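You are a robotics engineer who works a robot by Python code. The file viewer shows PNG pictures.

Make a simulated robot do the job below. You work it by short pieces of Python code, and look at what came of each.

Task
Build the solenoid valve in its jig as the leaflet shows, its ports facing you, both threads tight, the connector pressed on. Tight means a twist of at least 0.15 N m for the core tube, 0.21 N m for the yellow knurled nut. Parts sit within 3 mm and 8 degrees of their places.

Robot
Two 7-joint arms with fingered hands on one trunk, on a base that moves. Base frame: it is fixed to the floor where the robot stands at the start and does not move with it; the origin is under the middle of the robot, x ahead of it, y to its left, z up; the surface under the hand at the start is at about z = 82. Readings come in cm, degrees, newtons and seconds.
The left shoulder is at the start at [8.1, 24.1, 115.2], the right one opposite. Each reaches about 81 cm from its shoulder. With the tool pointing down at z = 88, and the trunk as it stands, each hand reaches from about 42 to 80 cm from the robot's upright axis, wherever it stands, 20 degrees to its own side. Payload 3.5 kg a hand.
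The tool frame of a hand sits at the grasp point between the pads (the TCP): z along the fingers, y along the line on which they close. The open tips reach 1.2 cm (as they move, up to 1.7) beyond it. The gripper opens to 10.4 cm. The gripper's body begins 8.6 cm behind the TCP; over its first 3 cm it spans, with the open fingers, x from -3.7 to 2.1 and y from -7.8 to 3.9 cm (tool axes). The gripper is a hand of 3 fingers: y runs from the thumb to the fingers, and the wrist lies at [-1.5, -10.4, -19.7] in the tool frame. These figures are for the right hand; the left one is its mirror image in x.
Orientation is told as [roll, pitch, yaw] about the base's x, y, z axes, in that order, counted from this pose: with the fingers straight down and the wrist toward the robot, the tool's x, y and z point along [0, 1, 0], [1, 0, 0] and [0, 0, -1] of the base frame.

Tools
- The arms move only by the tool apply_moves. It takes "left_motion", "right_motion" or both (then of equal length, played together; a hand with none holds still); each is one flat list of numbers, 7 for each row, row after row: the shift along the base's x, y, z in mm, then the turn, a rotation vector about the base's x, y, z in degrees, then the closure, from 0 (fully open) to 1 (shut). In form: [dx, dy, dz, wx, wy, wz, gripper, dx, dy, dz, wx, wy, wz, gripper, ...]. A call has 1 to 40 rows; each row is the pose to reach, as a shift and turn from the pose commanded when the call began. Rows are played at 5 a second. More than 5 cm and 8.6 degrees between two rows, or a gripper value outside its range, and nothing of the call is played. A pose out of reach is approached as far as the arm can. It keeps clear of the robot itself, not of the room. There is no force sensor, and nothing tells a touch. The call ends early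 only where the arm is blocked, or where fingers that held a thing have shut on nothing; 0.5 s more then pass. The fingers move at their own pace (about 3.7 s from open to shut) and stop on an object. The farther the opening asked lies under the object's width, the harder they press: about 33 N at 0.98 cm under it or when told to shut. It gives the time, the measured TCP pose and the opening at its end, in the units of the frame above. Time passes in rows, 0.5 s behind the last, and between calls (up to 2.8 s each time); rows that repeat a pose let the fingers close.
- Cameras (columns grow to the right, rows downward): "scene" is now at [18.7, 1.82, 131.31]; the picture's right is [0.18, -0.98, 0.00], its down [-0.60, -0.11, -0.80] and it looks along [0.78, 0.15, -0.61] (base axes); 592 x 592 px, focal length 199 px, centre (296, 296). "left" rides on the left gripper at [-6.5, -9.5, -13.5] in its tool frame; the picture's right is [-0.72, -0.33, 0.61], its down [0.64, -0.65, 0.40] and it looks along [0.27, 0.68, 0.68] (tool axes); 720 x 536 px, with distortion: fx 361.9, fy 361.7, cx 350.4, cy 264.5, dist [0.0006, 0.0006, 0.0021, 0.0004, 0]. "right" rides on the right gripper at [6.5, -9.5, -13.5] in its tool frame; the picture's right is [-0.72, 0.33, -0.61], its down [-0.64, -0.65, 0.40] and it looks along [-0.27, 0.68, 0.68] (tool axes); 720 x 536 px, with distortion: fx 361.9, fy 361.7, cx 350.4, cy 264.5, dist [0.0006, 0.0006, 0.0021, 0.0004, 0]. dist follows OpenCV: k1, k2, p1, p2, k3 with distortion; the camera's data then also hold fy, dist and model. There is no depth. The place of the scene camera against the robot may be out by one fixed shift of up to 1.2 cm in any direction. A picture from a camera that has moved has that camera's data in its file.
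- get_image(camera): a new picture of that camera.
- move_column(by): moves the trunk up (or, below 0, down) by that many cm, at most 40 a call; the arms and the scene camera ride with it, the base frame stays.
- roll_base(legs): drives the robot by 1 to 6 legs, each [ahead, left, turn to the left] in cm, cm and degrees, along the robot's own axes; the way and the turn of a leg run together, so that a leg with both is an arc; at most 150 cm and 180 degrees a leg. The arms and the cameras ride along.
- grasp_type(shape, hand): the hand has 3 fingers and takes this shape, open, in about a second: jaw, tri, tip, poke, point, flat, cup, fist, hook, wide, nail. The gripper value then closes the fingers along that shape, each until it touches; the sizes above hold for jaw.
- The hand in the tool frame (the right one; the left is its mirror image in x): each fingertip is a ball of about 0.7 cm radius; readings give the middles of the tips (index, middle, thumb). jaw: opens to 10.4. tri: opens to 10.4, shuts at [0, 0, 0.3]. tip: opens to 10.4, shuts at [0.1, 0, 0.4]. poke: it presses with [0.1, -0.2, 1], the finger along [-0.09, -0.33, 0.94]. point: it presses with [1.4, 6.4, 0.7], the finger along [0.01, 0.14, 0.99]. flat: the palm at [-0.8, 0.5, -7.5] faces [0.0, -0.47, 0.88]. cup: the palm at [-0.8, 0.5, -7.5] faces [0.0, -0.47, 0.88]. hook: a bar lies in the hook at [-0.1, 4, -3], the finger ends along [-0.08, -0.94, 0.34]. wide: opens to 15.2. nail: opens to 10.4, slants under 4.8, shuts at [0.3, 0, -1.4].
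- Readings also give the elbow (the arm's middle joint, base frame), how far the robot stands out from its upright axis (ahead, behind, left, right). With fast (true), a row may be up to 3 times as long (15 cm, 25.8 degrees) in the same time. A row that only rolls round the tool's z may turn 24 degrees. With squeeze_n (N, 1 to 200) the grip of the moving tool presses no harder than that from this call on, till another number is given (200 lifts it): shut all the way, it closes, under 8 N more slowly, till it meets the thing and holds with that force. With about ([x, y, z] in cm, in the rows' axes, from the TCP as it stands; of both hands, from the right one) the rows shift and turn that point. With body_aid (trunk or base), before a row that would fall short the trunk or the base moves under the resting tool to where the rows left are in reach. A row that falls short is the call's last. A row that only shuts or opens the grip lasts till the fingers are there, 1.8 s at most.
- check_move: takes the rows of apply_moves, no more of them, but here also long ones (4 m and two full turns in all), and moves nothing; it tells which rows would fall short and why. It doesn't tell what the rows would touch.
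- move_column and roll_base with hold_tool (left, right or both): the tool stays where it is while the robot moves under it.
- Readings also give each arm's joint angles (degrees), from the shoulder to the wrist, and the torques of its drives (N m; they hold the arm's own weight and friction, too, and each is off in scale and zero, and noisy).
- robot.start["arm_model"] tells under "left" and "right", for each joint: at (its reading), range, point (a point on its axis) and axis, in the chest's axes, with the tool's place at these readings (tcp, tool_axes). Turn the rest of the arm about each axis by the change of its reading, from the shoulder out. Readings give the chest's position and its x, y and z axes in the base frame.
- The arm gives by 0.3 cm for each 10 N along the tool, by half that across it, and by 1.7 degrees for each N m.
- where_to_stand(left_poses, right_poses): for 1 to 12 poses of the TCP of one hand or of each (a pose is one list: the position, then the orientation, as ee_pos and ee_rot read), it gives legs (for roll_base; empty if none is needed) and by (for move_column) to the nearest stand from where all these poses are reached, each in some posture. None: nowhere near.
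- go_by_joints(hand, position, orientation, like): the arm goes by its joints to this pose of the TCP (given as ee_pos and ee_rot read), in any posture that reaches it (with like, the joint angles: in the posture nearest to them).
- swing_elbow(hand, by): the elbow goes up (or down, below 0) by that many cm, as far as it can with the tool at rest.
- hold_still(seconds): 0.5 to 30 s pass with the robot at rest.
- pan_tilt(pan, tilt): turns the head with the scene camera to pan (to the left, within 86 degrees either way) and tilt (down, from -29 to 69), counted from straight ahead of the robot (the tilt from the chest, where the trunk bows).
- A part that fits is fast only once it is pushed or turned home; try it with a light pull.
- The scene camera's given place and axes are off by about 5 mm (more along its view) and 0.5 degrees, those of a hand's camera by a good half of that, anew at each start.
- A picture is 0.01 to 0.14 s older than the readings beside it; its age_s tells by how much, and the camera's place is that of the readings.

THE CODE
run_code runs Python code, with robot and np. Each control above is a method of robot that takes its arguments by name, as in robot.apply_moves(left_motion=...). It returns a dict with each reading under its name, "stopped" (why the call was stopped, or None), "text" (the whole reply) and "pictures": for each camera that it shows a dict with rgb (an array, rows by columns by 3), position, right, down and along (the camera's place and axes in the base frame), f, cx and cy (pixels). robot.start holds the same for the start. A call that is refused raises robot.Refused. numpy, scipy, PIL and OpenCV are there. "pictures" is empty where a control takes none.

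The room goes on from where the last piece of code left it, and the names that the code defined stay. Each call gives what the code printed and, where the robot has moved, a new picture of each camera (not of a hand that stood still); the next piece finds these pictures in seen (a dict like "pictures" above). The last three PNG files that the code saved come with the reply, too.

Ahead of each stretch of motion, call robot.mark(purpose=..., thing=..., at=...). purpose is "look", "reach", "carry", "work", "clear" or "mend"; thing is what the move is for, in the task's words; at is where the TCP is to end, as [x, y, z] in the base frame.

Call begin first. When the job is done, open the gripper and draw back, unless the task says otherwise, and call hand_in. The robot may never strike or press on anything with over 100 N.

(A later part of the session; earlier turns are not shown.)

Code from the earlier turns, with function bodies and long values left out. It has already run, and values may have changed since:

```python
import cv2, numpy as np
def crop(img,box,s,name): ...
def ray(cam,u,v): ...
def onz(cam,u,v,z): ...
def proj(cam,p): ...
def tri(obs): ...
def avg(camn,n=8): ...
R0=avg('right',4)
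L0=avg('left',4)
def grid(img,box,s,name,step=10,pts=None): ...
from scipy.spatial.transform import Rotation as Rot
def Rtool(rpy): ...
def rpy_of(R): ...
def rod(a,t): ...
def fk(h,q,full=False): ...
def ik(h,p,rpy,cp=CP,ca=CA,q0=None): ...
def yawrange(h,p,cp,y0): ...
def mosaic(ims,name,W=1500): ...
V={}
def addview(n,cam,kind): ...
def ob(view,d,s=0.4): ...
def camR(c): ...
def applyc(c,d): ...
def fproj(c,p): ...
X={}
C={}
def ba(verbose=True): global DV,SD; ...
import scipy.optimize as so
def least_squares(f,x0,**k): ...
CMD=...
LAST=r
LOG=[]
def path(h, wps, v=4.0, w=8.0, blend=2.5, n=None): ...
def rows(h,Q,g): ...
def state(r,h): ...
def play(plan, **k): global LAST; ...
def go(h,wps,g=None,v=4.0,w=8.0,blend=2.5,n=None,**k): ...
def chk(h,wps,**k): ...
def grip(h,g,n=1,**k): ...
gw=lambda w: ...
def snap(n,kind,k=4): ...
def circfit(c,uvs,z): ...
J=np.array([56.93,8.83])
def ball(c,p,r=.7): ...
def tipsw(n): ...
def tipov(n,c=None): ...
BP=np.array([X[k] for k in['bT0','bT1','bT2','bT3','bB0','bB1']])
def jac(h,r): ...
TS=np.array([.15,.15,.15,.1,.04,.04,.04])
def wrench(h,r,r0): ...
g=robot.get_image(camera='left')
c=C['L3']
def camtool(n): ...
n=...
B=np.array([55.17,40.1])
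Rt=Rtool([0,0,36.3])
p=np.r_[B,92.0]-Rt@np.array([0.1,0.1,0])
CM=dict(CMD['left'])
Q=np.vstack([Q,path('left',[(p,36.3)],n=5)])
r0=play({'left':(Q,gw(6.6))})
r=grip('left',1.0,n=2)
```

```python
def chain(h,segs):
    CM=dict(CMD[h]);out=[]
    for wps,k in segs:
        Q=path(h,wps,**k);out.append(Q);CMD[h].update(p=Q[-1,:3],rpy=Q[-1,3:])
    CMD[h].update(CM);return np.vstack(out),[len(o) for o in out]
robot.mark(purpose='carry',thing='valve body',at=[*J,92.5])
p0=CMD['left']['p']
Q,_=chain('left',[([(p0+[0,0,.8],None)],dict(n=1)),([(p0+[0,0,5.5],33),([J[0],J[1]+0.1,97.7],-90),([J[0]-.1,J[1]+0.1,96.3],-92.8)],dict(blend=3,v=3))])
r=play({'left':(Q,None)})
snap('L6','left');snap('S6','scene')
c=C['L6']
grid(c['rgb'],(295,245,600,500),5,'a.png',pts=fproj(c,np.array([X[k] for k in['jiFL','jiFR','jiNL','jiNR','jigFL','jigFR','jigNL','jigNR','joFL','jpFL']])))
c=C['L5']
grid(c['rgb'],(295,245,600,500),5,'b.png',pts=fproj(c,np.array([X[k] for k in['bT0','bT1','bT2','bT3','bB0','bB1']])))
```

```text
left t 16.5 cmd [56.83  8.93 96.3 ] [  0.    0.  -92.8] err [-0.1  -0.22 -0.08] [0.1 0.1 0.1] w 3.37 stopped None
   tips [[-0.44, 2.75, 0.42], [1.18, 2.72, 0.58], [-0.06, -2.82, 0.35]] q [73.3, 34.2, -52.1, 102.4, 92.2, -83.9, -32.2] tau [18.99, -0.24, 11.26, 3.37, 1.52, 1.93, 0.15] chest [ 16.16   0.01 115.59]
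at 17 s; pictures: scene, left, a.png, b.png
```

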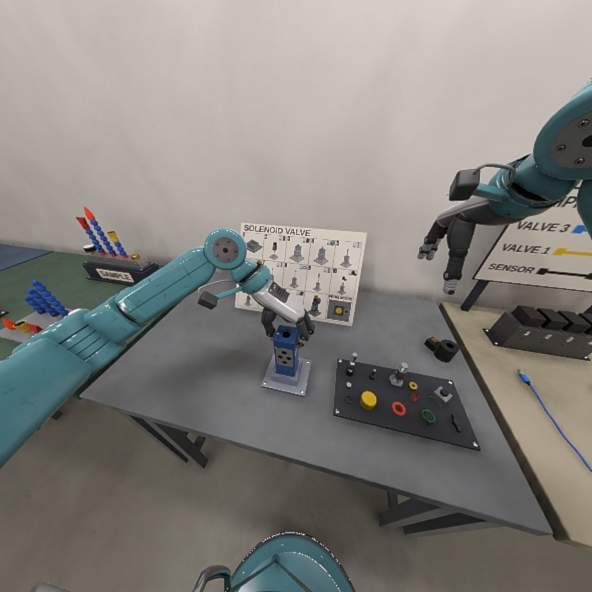

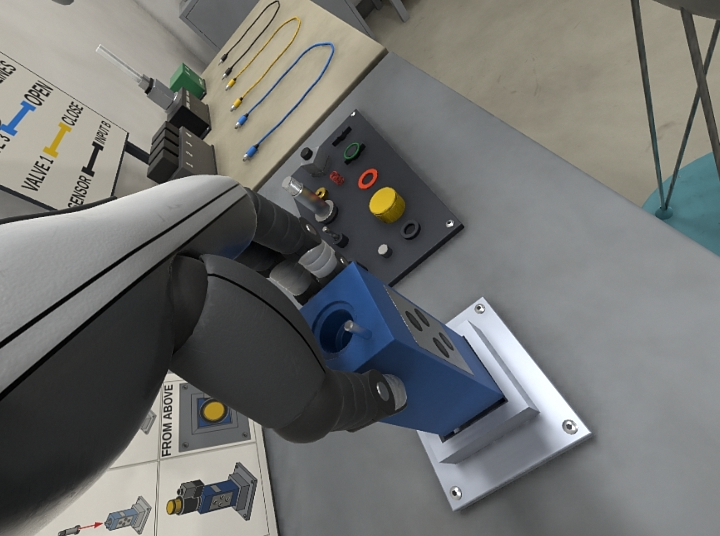

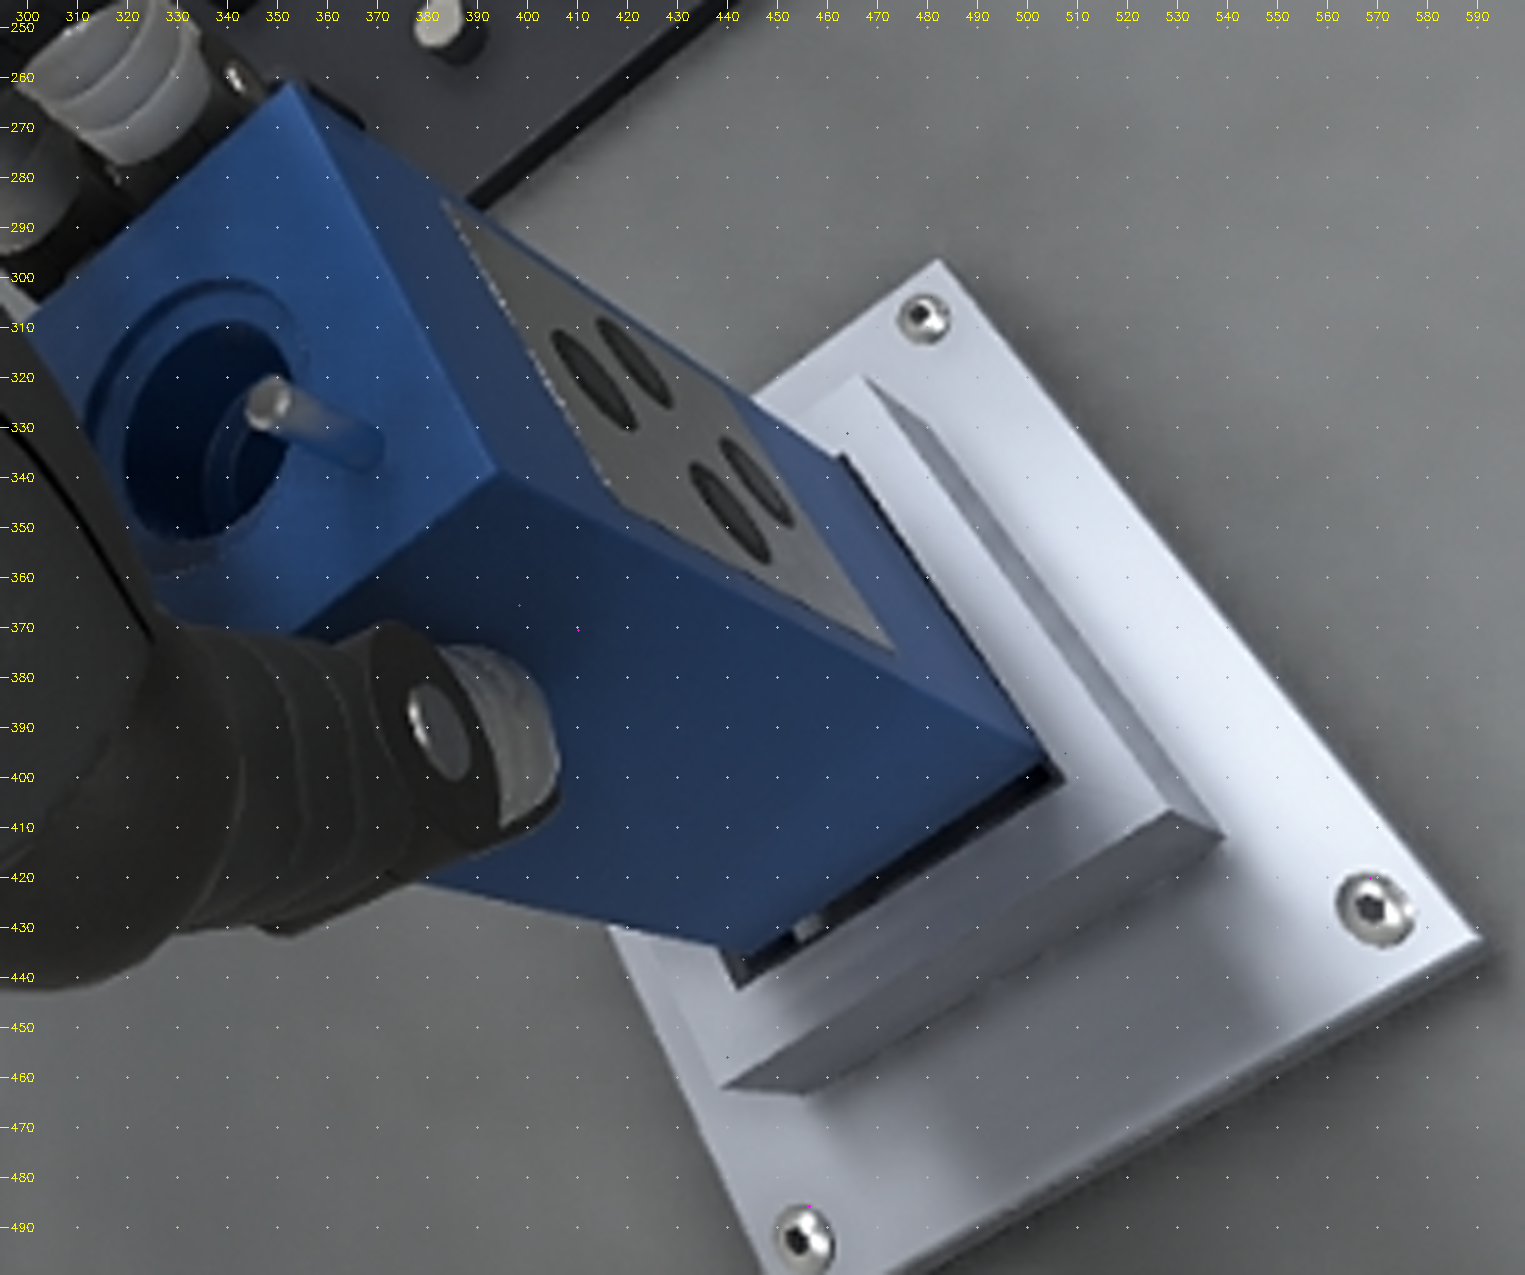

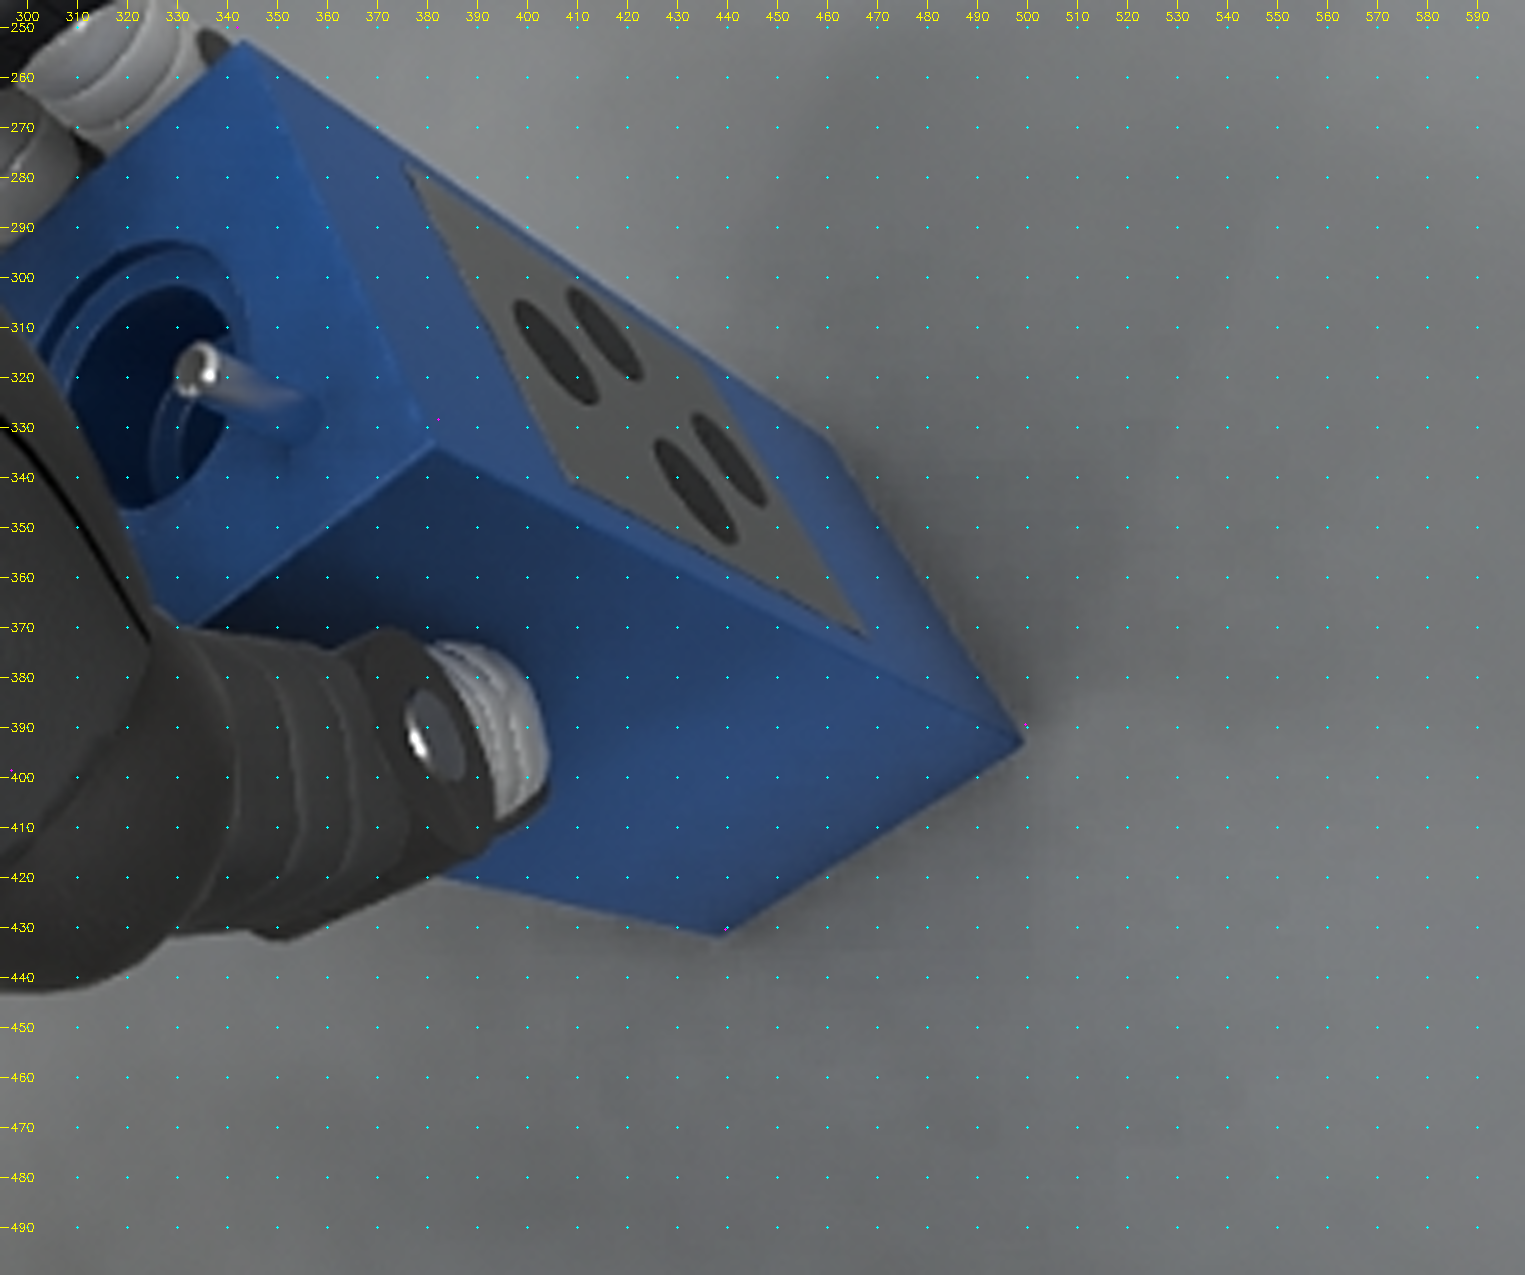

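```python
ob('L6',dict(jigNR=(479.4,308.4),jigNL=(569.5,426.5),jigFL=(455.7,492.6),jiNR=(463.3,334.8),jiNL=(507.8,401),jiFL=(442,442.8),joFL=(438.3,462)))
c=C['L6']
grid(c['rgb'],(270,95,480,270),7,'a.png',pts=fproj(c,np.array([X[k] for k in['trayNL','trayNR','cap','nut','washer','oring','tube','spring','bush','conn','pin']])))
ba(False)
for n in ['jiFL','jiFR','jiNL','jiNR','jpFL']: print(n,X[n],SD[n])
print(np.mean([X[n] for n in['jiFL','jiFR','jiNL','jiNR']],0))
def fitbody(c,obs,x0,w=2.29,H=12.38):
    loc={'T0':(-w,w,H),'T1':(-w,-w,H),'T2':(w,-w,H),'T3':(w,w,H),'B0':(-w,w,0),'B1':(-w,-w,0),'B2':(w,-w,0)}
    Pl=np.array([loc[k] for k in obs]);U=np.array(list(obs.values()))
    f=lambda x:(fproj(c,x[:3]+Rot.from_euler('zxy',[x[5],x[3],x[4]],degrees=True).apply(Pl))-U).ravel()
    s=so.least_squares(f,x0);return s.x,s.fun
print(fitbody(C['L6'],dict(T2=(352.7,260.5),T1=(393.7,338.7),B1=(503,395.7),B0=(441.5,434.3)),[57,9,86,0,0,-93]))
print(fitbody(C['L5'],dict(T2=(343,252.5),T1=(381.5,333.3),B1=(499.7,393),B0=(438.5,432.3)),[55,40,82,0,0,37]))
print([onz(C['L6'],456,430,z) for z in(82.9,83.5,84,85)],onz(C['L0'],669,240,83.3))
grid(c['rgb'],(425,380,520,455),12,'b.png',5)
```

```text
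scene [ 0.34  0.44  0.35 -0.39  0.22  0.08] [0.17 0.21 0.16 0.17 0.16 0.14]
left [ 0.04 -0.12  0.39 -0.03 -0.25 -0.3 ] [0.12 0.1  0.14 0.12 0.12 0.13]
right [ 0.04 -0.08 -0.23 -0.01 -0.11 -0.15] [0.15 0.14 0.16 0.16 0.16 0.14]
L0 rms 0.48 [-0.06  0.01 -0.02 -0.01 -0.06 -0.01] [('g32', 1.6)]
jiFL [59.7  11.29 85.7 ] [0.07 0.07 0.23]
jiFR [59.45  6.34 85.7 ] [0.09 0.08 0.23]
jiNL [54.71 11.52 85.7 ] [0.06 0.06 0.23]
jiNR [54.49  6.52 85.7 ] [0.07 0.08 0.23]
jpFL [62.37 14.09 82.86] [0.09 0.07 0.24]
[57.09  8.92 85.7 ]
(array([ 56.93,   8.82,  86.03,  -0.01,  -0.44, -92.2 ]), array([ 0.31, -0.44, -0.22,  0.3 , -0.75, -0.23,  0.73,  0.35]))
(array([55.06, 40.04, 82.35, -0.19,  0.11, 35.86]), array([ 0.1 ,  0.02, -0.06,  0.01,  0.1 , -0.19, -0.13,  0.14]))
[array([59.38, 10.33, 82.9 ]), array([59.19, 10.51, 83.5 ]), array([59.02, 10.66, 84.  ]), array([58.7 , 10.96, 85.  ])] [55.54  6.75 83.3 ]
at 17 s; pictures: a.png, b.png
```

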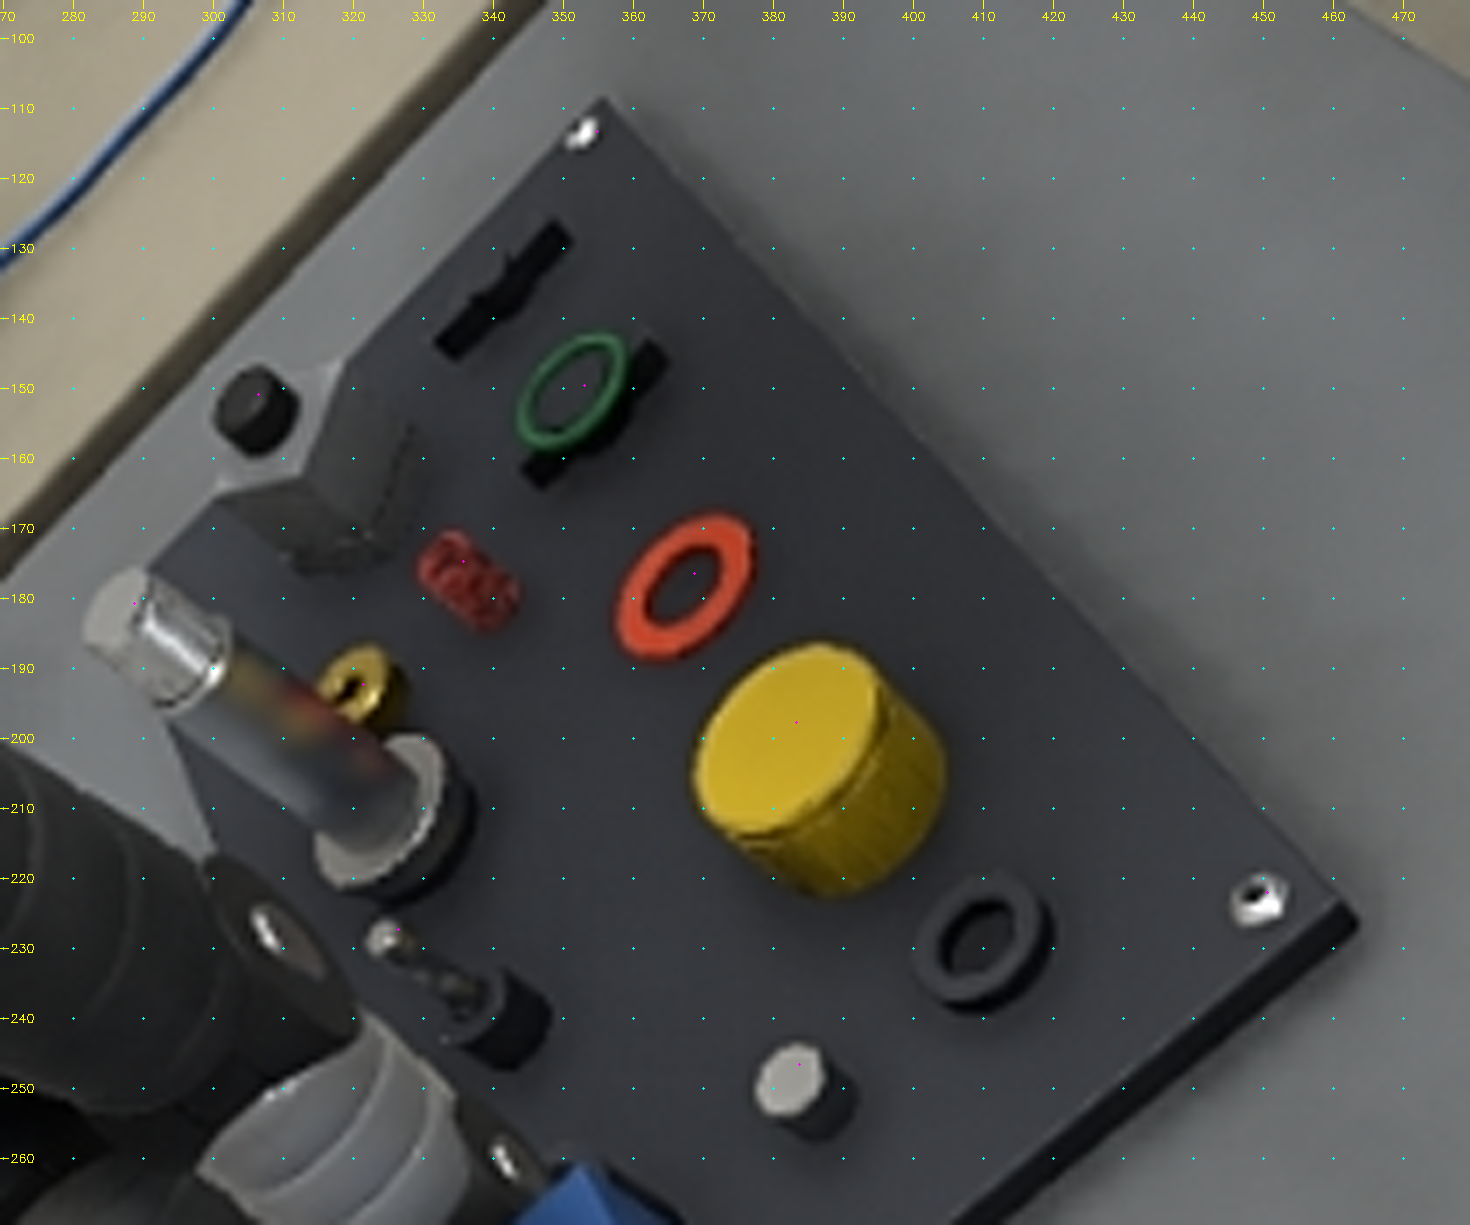

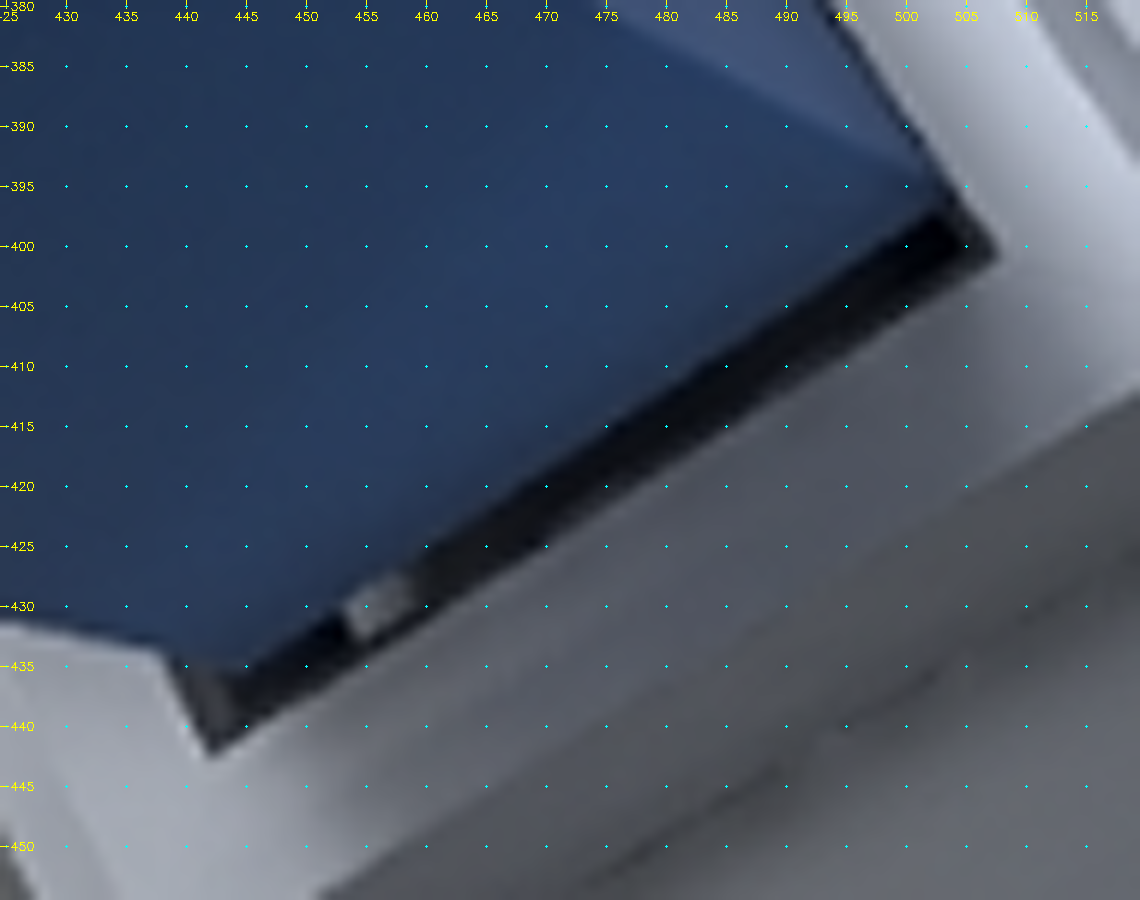

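```python
ob('L6',dict(trayNL=(449.3,223),trayNR=(352.7,113.4),cap=(382.4,248.9),nut=(382,200),washer=(367.5,178.3),oring=(351.4,150.4),tube=(286.2,182.1),spring=(332.8,174.4),bush=(319.8,192.6),conn=(304.7,151.7),pin=(324.5,228.4)))
ba(False)
J=np.mean([X[n] for n in['jiFL','jiFR','jiNL','jiNR']],0)[:2]
xb,_=fitbody(C['L6'],dict(T2=(352.7,260.5),T1=(393.7,338.7),B1=(503,395.7),B0=(441.5,434.6)),[57,9,86,0,0,-93])
d=J-xb[:2];print(J,xb,d,X['jpFL'])
assert np.abs(d).max()<.3
r0=LAST;p=CMD['left']['p']+[*d,0]
dz=xb[2]-X['jpFL'][2]
robot.mark(purpose='carry',thing='valve body',at=list(p-[0,0,dz]))
Q,_=chain('left',[([(p,-93.3)],dict(n=2)),([(p-[0,0,dz+.15],None)],dict(n=9))])
r=play({'left':(Q,None)})
print(wrench('left',r,r0))
c=snap('L7','left')
grid(c['rgb'],(295,235,620,520),4.5,'a.png')
```

```text
scene [ 0.28  0.37  0.42 -0.49  0.24  0.04] [0.16 0.2  0.15 0.16 0.16 0.13]
left [ 0.03 -0.11  0.47 -0.08 -0.14 -0.29] [0.12 0.1  0.13 0.11 0.1  0.13]
right [ 0.02 -0.15 -0.21 -0.09 -0.17 -0.21] [0.15 0.14 0.16 0.15 0.16 0.14]
L0 rms 0.47 [-0.09  0.01 -0.02  0.01 -0.06 -0.02] [('g32', 1.6)]
[57.08  8.93] [ 56.95   8.82  85.92   0.16  -0.44 -92.14] [0.13 0.11] [62.33 14.11 82.87]
left t 19.1 cmd [56.96  9.04 93.1 ] [  0.    0.  -93.3] err [ 0.04 -0.19  0.6 ] [ 0.3 -0.2  0.2] w 3.38 stopped None
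   tips [[-0.44, 2.75, 0.42], [1.28, 2.64, 0.37], [-0.06, -2.82, 0.35]] q [70.6, 34.6, -53.5, 101.5, 90.7, -81.4, -35.4] tau [12.14, 0.2, 5.37, 2.0, 0.54, 0.61, -0.07] chest [ 16.11  -0.01 115.66]
('hand exerts', array([ -0.5 ,  -1.57, -17.23,   0.14,   0.01,  -0.14]), 'force only', array([ -0.83,  -1.11, -17.39]))
at 19 s; pictures: scene, left, a.png
```

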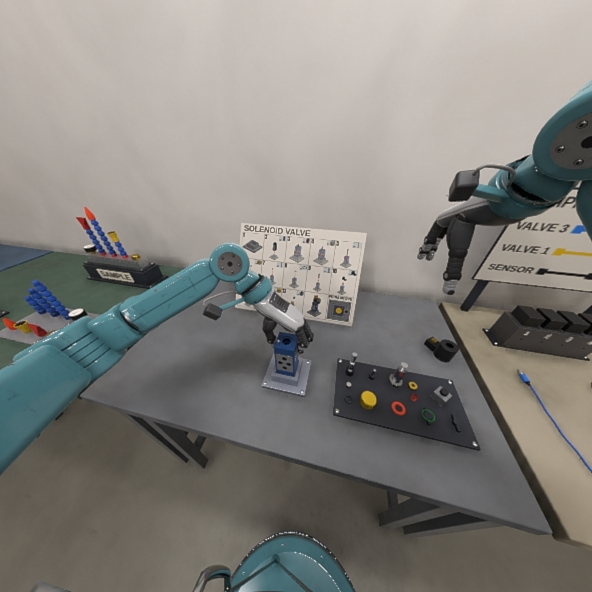

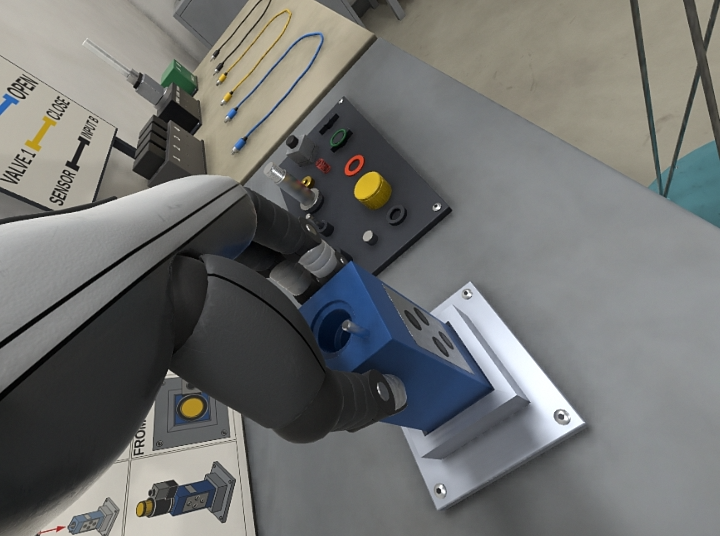

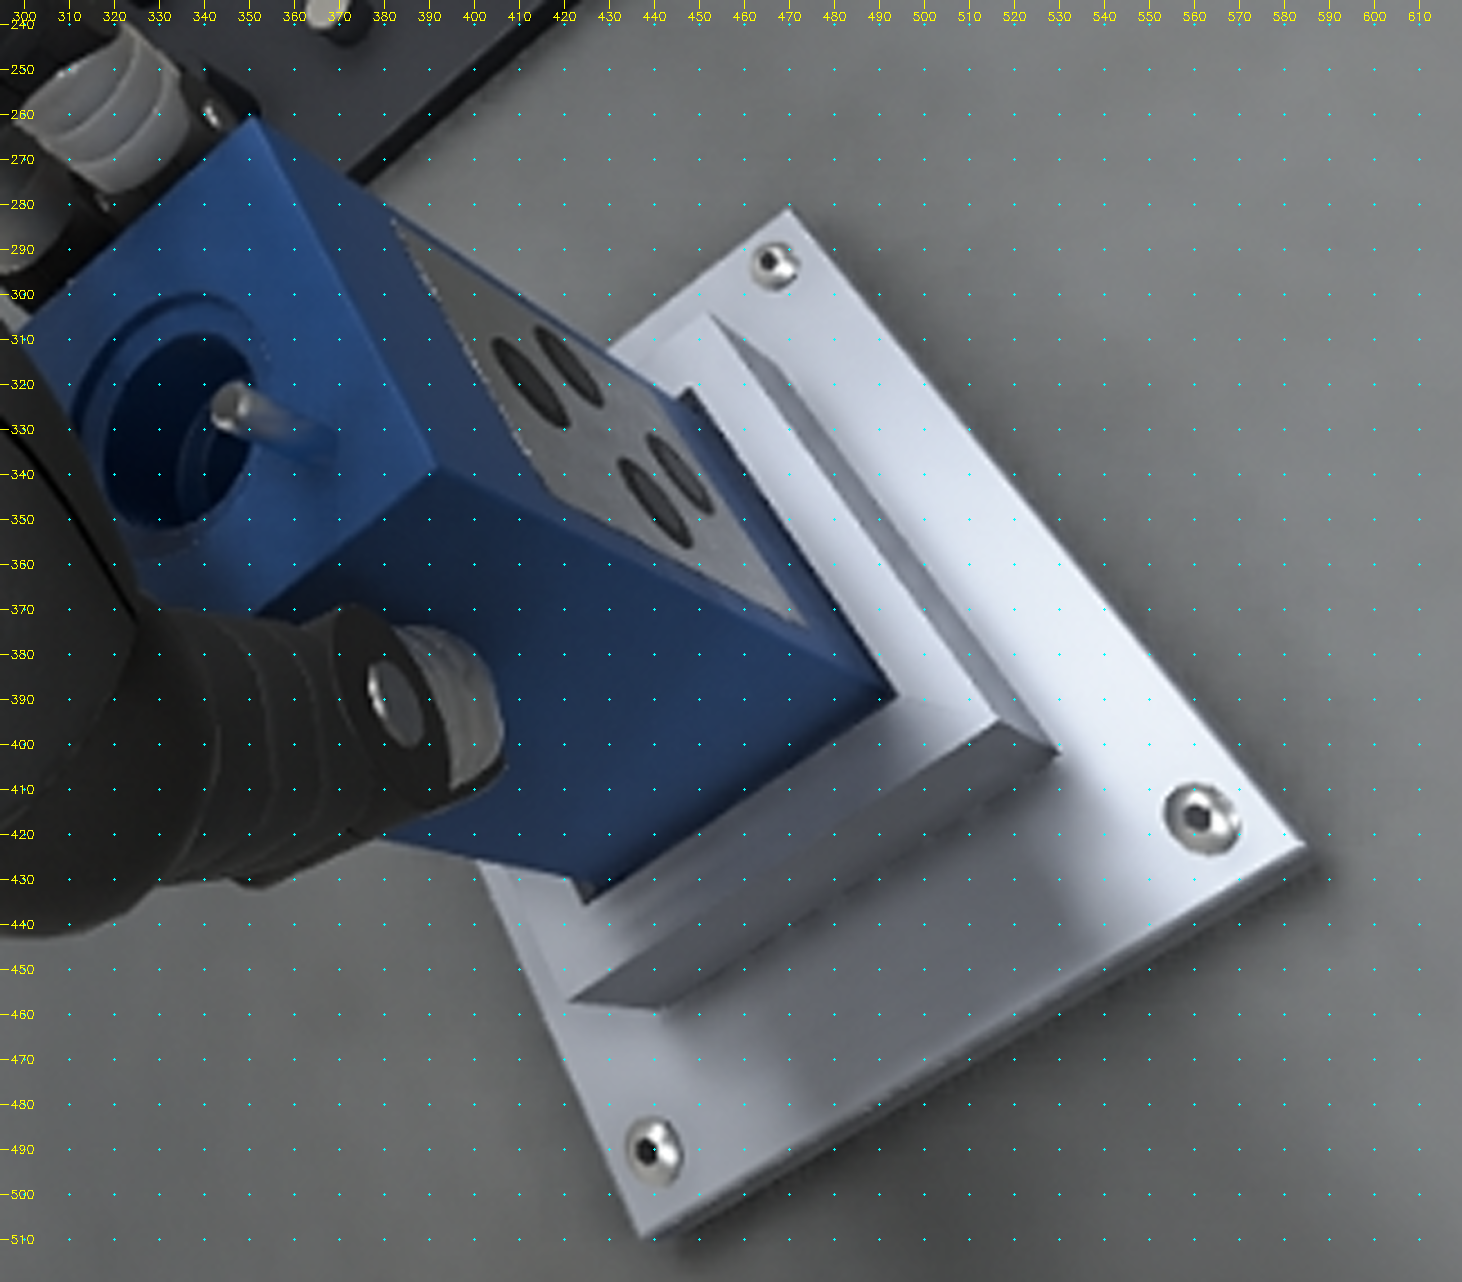

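```python
ob('L7',dict(jigNR=(466.8,293.6),jigNL=(561.8,416.8),jigFL=(440.2,490.8),jiNR=(448,320.3),jiNL=(494.3,389.3),jiFL=(424.6,436),joFL=(420.3,457),jpFL=(437.2,510),jpNL=(585,422.3),jpNR=(470,280.5),joNL=(516.5,394.5),joNR=(452,303.7)))
ob('L6',dict(jpNL=(591.3,432),jpNR=(482.3,296),joNL=(528.8,406.3),joNR=(467,319.3)))
ba(False)
print([onz(C['L0'],636.5,216,z) for z in(82.9,83.2,83.4,83.6)],X['jiFR'],X['jpFL'],X['jpNL'],X['bB0'])
print([onz(C['L0'],600,239,z) for z in(82.9,83.2,83.4,83.6)],[onz(C['L1'],705,310.7,z) for z in(82.9,83.2,83.4,83.6)],X['jiFL'])
c=C['L7']
for z in(95.3,95.6,95.8): print(z,onz(c,351.5,260,z),onz(c,392,338,z))
grid(L0['rgb'],(575,190,690,275),12,'a.png',5)
```

```text
scene [ 0.27  0.38  0.39 -0.48  0.27  0.03] [0.16 0.2  0.15 0.16 0.16 0.13]
left [ 0.05 -0.1   0.43 -0.06 -0.15 -0.31] [0.12 0.09 0.13 0.11 0.1  0.13]
right [ 0.03 -0.13 -0.25 -0.1  -0.15 -0.21] [0.15 0.14 0.16 0.15 0.16 0.14]
L0 rms 0.48 [-0.09  0.   -0.02  0.01 -0.06 -0.01] [('g32', 1.6)]
[array([59.23,  6.4 , 82.9 ]), array([59.09,  6.5 , 83.2 ]), array([59.  ,  6.57, 83.4 ]), array([58.9 ,  6.64, 83.6 ])] [59.4   6.33 85.72] [62.3  14.09 82.91] [52.34 14.56 82.91] [52.14 40.5  82.34]
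[array([59.49, 10.03, 82.9 ]), array([59.35, 10.1 , 83.2 ]), array([59.25, 10.15, 83.4 ]), array([59.16, 10.2 , 83.6 ])] [array([59.49,  9.47, 82.9 ]), array([59.42,  9.55, 83.2 ]), array([59.38,  9.6 , 83.4 ]), array([59.34,  9.66, 83.6 ])] [59.64 11.28 85.72]
95.3 [54.78  6.28 95.3 ] [54.97 10.96 95.3 ]
95.6 [54.68  6.6  95.6 ] [54.87 11.16 95.6 ]
95.8 [54.61  6.81 95.8 ] [54.8  11.29 95.8 ]
at 19 s; pictures: a.png
```

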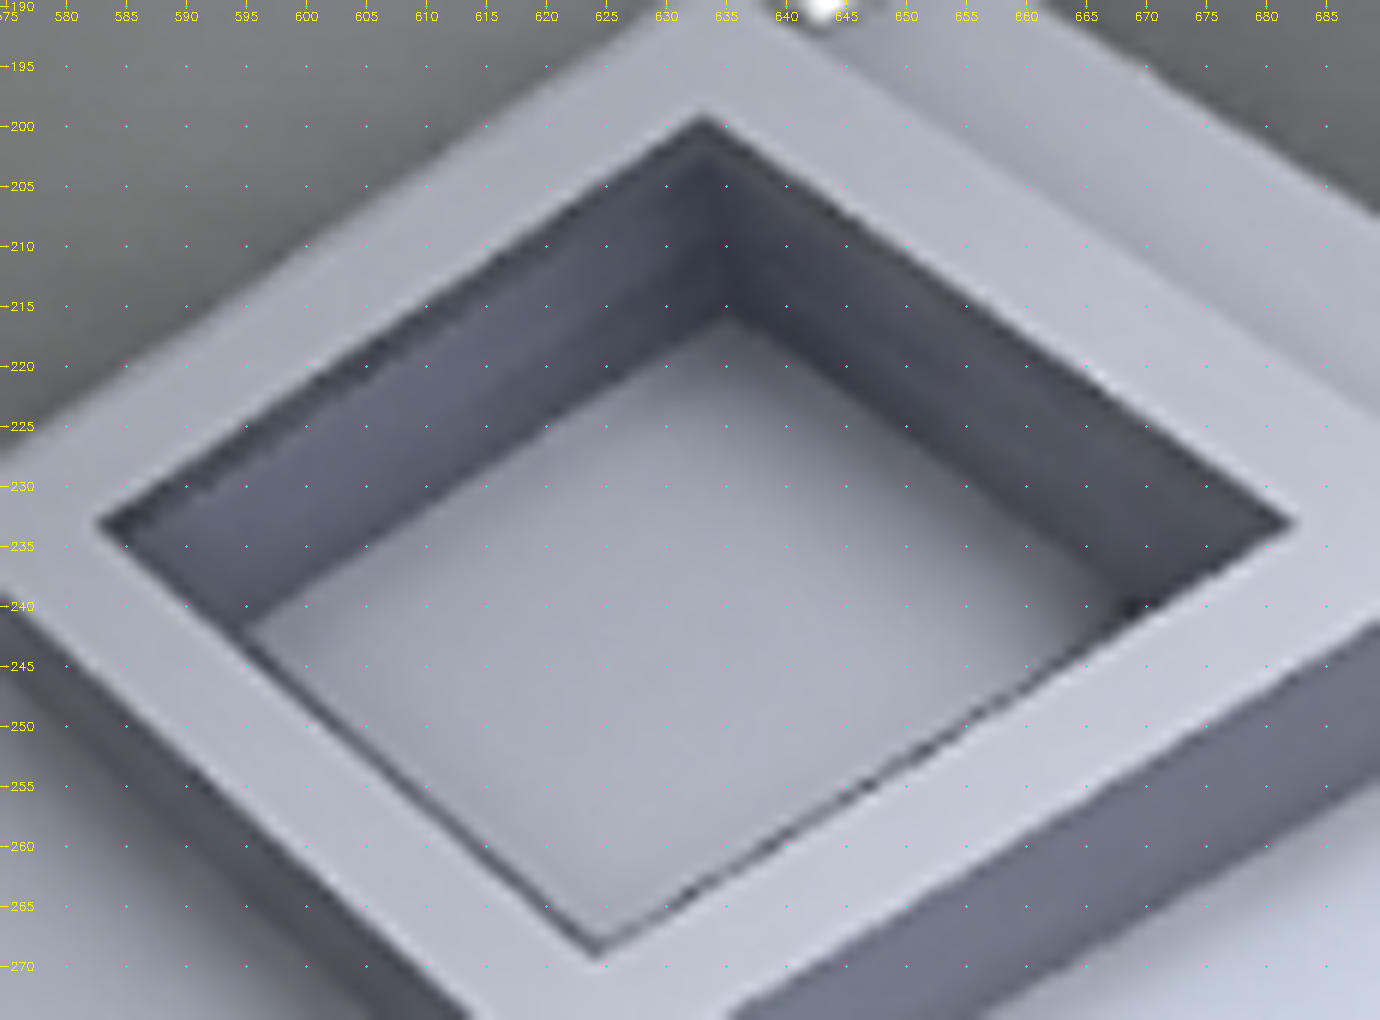

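```python
r7=LAST
p=CMD['left']['p']+[0,0.08,-.4]
robot.mark(purpose='work',thing='valve body',at=list(p))
r=go('left',[(p,None)],n=2)
print(wrench('left',r,r0))
c=snap('L8','left')
grid(c['rgb'],(295,235,620,520),4.5,'a.png')
```

```text
left t 19.7 cmd [56.96  9.12 92.7 ] [  0.    0.  -93.3] err [ 0.01 -0.26  0.95] [ 0.4 -0.3  0.2] w 3.41 stopped None
   tips [[-0.41, 2.69, 0.37], [1.28, 2.64, 0.37], [-0.06, -2.82, 0.35]] q [70.4, 34.7, -53.4, 101.6, 90.6, -81.2, -35.4] tau [9.05, 1.97, 3.12, 1.7, 0.1, -0.44, -0.14] chest [ 16.09  -0.03 115.66]
('hand exerts', array([ -4.98,   2.4 , -24.2 ,  -0.27,  -0.64,   0.21]), 'force only', array([ -2.26,   1.25, -23.74]))
at 20 s; pictures: scene, a.png
```

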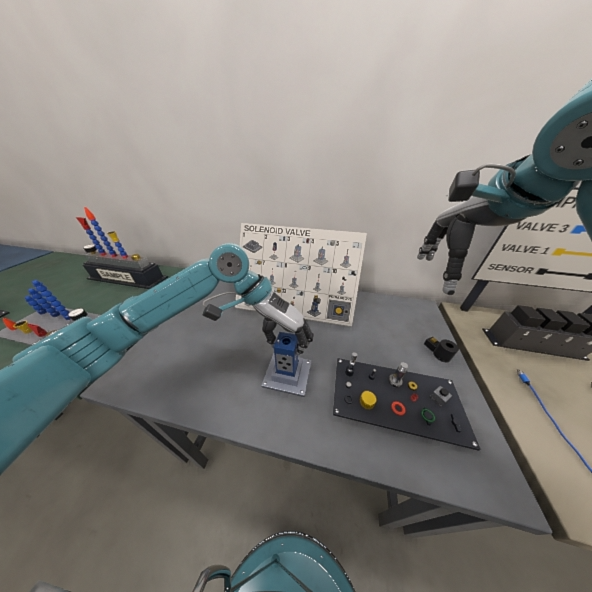

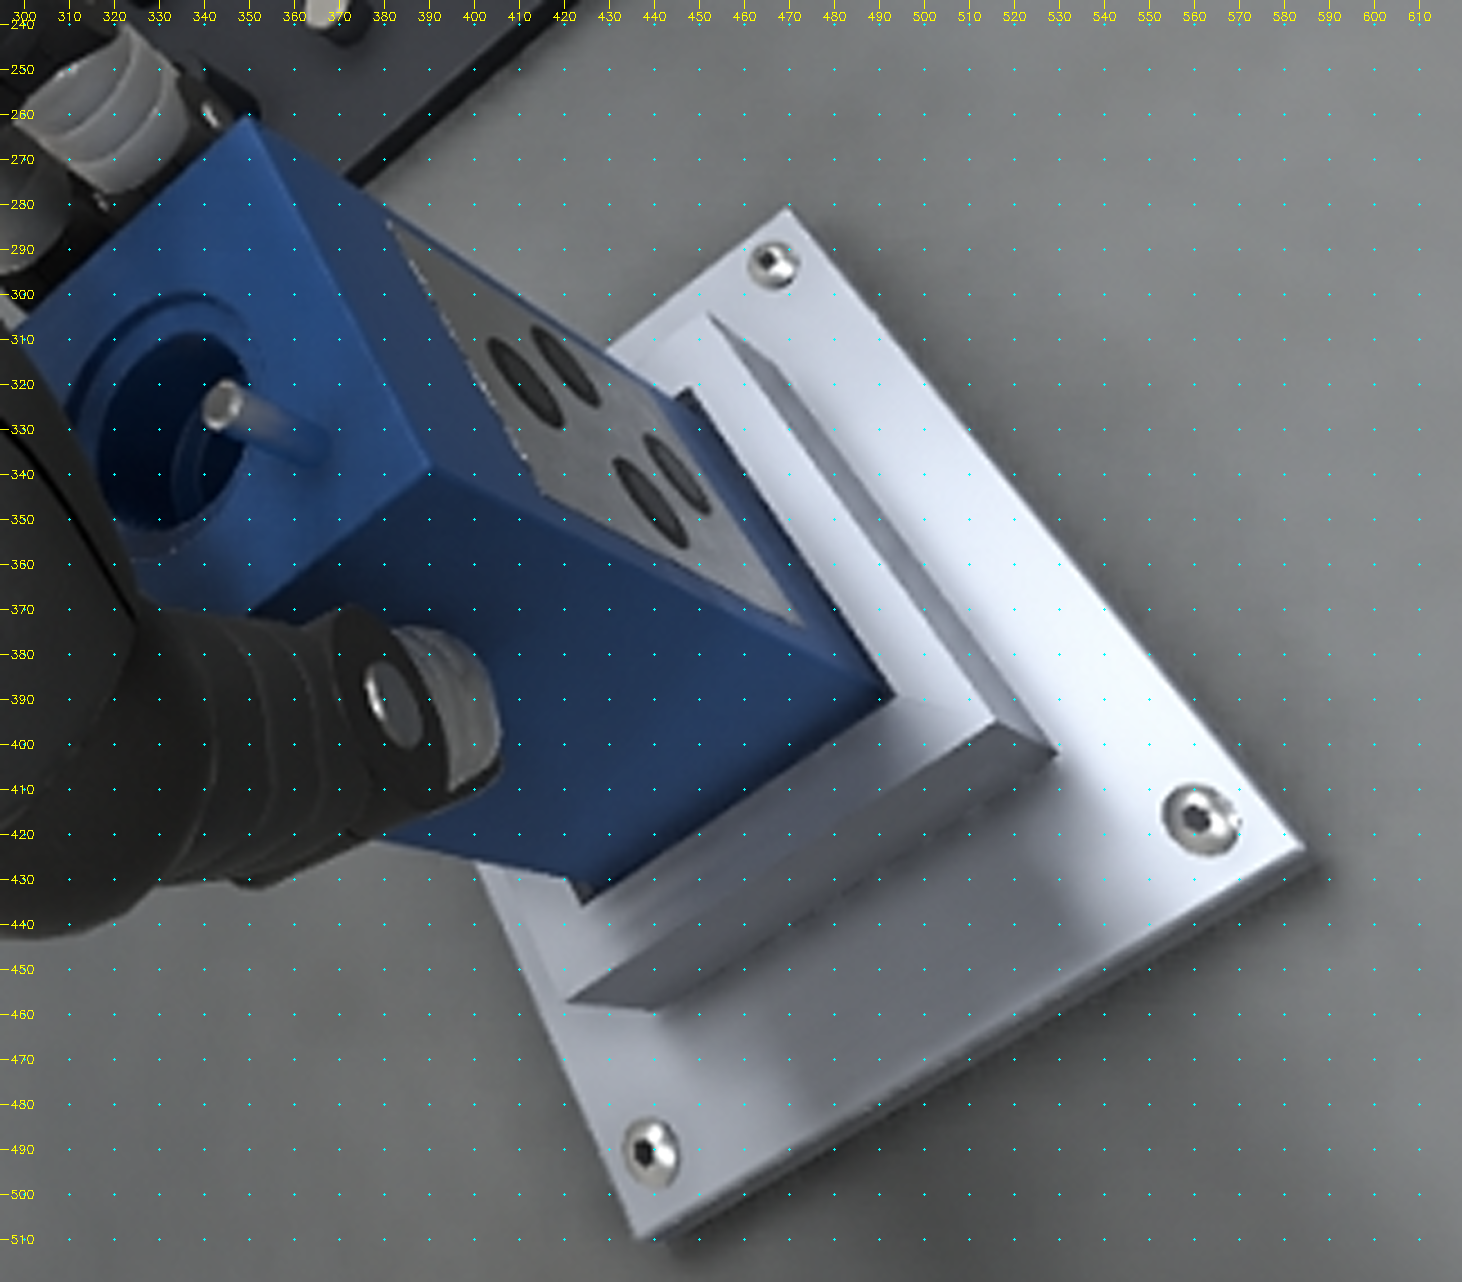

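```python
from scipy.ndimage import map_coordinates,gaussian_filter1d
def samp(c,P_):
    uv=fproj(c,P_.reshape(-1,3));im=c['rgb'].astype(float)
    return np.stack([map_coordinates(im[...,k],[uv[:,1],uv[:,0]],order=1) for k in range(3)],-1).reshape(*P_.shape[:-1],3)
J=np.mean([X[n] for n in['jiFL','jiFR','jiNL','jiNR']],0)[:2]
e=X['jpFL']-X['jpNL']+X['jpFR']-X['jpNR'];JY=np.degrees(np.arctan2(e[1],e[0]));print(J,JY)
ex=np.array([np.cos(np.radians(JY)),np.sin(np.radians(JY)),0]);ey=np.cross([0,0,1],ex)
def edges(c,o,a,b,rng,half=1.0,k=4):
    s=np.arange(*rng,.01);t=np.linspace(-half,half,41)
    I=samp(c,o+s[:,None,None]*a+t[None,:,None]*b).mean((1,2));g=gaussian_filter1d(I,3,order=1)
    i=[j for j in range(1,len(s)-1) if abs(g[j])>abs(g[j-1]) and abs(g[j])>=abs(g[j+1])];i=sorted(sorted(i,key=lambda j:-abs(g[j]))[:k])
    return [(round(s[j],2),round(g[j],1)) for j in i]
np.set_printoptions(legacy='1.25')
for n in('L0','L1','S1','S0'):
    for nm,a,b in(('far',ex,ey),('right',-ey,ex)):
        if nm=='right' and n!='L0':continue
        off=ey*(1.0 if n=='L1' else 0)
        print(n,nm,'top',edges(C[n],np.r_[J,X['jiFL'][2]]+off,a,b,(1.7,2.9),.4 if n=='L1' else 1,2),[(z,edges(C[n],np.r_[J,z]+off,a,b,(1.7,2.85),.4 if n=='L1' else 1,1)) for z in(82.9,83.4)])
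c=C['L7']
print([onz(c,530.5,402.3,z) for z in(82.7,82.9,83.1)],X['joNL'],[onz(c,441,459,z) for z in(82.7,82.9,83.1)],X['joFL'])
```

```text
[57.04  8.91] -2.54986632874812
L0 far top [(2.21, -1.6), (2.48, 6.1)] [(82.9, [(2.43, -3.3)]), (83.4, [(2.18, -3.4)])]
L0 right top [(1.76, 0.6), (2.48, 8.6)] [(82.9, [(2.39, -1.8)]), (83.4, [(2.23, -1.9)])]
L1 far top [(1.76, -6.4), (2.51, 11.2)] [(82.9, [(2.39, -5.7)]), (83.4, [(2.29, -5.8)])]
S1 far top [(2.32, 1.1)] [(82.9, [(2.49, -0.8)]), (83.4, [(2.17, -0.8)])]
S0 far top [(2.5, 1.2)] [(82.9, [(2.57, -0.5)]), (83.4, [(2.15, -0.6)])]
[array([53.96, 12.28, 82.7 ]), array([53.93, 12.33, 82.9 ]), array([53.91, 12.38, 83.1 ])] [53.89 12.37 85.72] [array([60.62, 11.95, 82.7 ]), array([60.54, 12.  , 82.9 ]), array([60.46, 12.05, 83.1 ])] [60.48 12.06 85.72]
at 20 s; pictures: none, as the robot has not moved
```

```python
c=C['L7']
for z in(82.9,83.1,83.3,83.5):
    p=onz(c,503,394.5,z)-np.r_[J,0];print(z,p@ex,p@ey)
# left face's far edge and front face's right edge where they meet the jig's top
for uv in((421.5,429.7),(444.3,323)):
    p=onz(c,*uv,85.72)-np.r_[J,0];print(p@ex,p@ey)
for z in(95.4,95.6,95.8):
    for uv in((351.5,260),(392,338)):
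        p=onz(c,*uv,z)-np.r_[J,0];print(z,round(p@ex,2),round(p@ey,2),end=' | ')
    print()
print(DV['L6'],DV['L7'],V['L6']['position'],V['L7']['position'],V['L8']['position'],V['L5']['position'],C['L6']['position'],C['L7']['position'])
```

```text
82.9 -2.193773327869003 2.117052031813858
83.1 -2.230049661632983 2.175960926958891
83.3 -2.2663259953969557 2.2348698221039274
83.5 -2.302602329160936 2.293778717248965
2.487909698938392 2.0934839587320986
-2.2027656638854856 -2.507504000321661
95.4 -2.18 -2.62 | 95.4 -2.19 2.02 | 
95.6 -2.26 -2.42 | 95.6 -2.27 2.15 | 
95.8 -2.34 -2.21 | 95.8 -2.35 2.27 | 
[ 0.03 -0.03  0.15  0.01  0.03  0.01] [ 0.02  0.04 -0.02 -0.03  0.   -0.02] [ 50.7   18.67 109.89] [ 50.92  18.65 107.09] [ 50.88  18.79 106.93] [ 51.39  29.2  105.36] [ 50.7   18.22 109.5 ] [ 50.93  18.35 106.8 ]
at 20 s; pictures: none, as the robot has not moved
```

```python
CT={}
for h,s in(('left',-1),('right',1)):
    M=np.array([[-0.7188,s*0.3262,-s*0.614],[-s*0.641,-0.6528,0.4036],[-s*0.2692,0.6837,0.6783]]).T
    u,_,vt=np.linalg.svd(M);CT[h]=(np.array([s*6.5,-9.5,-13.5]),u@vt)
def camfrom(h,p,rpy,base=None):
    c=dict(base or (L0 if h=='left' else R0));R=Rtool(rpy);c['position']=np.array(p)+R@CT[h][0];c['right'],c['down'],c['along']=(R@CT[h][1]).T;return c
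ZT=95.72;T=np.r_[J,ZT]
for az,el,dist,yaw,tilt in[(90,33,21,-75,20),(85,33,21,-68,20),(85,30,21,-65,20),(80,33,22,-60,15)]:
    cpos=T+dist*np.array([np.cos(np.radians(el))*np.cos(np.radians(az)),np.cos(np.radians(el))*np.sin(np.radians(az)),np.sin(np.radians(el))])
    rpy=[0,-tilt,yaw];p=cpos-Rtool(rpy)@CT['left'][0];c=camfrom('left',p,rpy)
    print(p,p-T,cpos,fproj(c,np.array([T,T+[0,0,8],T+[0,0,-12.5]])).ravel())
    chk('left',[([57,9,99],None),(p+[0,0,2],rpy),(p,rpy)])
```

```text
[66.83 15.12 97.72] [9.78 6.21 2.  ] [ 57.04  26.52 107.16] [538.82 183.22 446.58  50.22 632.28 318.05]
every row is in reach
left fingertips at the last pose, as now bent (base frame): [[67.0, 12.3, 98.2], [68.6, 12.7, 98.2], [66.1, 17.4, 96.4]]
[69.68 16.33 97.72] [12.64  7.42  2.  ] [ 58.58  26.46 107.16] [621.16 137.8  534.5  -27.74 704.44 296.61]
every row is in reach
left fingertips at the last pose, as now bent (base frame): [[70.2, 13.5, 98.2], [71.8, 14.2, 98.2], [68.7, 18.5, 96.4]]
[70.24 17.5  96.78] [13.2   8.59  1.06] [ 58.63  27.03 106.22] [635.18 102.72 547.87 -80.24 717.54 274.81]
every row is in reach
left fingertips at the last pose, as now bent (base frame): [[70.9, 14.7, 97.3], [72.4, 15.4, 97.3], [69.1, 19.6, 95.5]]
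[72.21 19.36 97.12] [15.17 10.45  1.4 ] [ 60.25  27.08 107.7 ] [ 714.66   55.23  660.59 -173.99  759.24  241.26]
every row is in reach
left fingertips at the last pose, as now bent (base frame): [[73.1, 16.6, 97.4], [74.6, 17.5, 97.4], [70.9, 21.5, 96.1]]
at 20 s; pictures: scene
```

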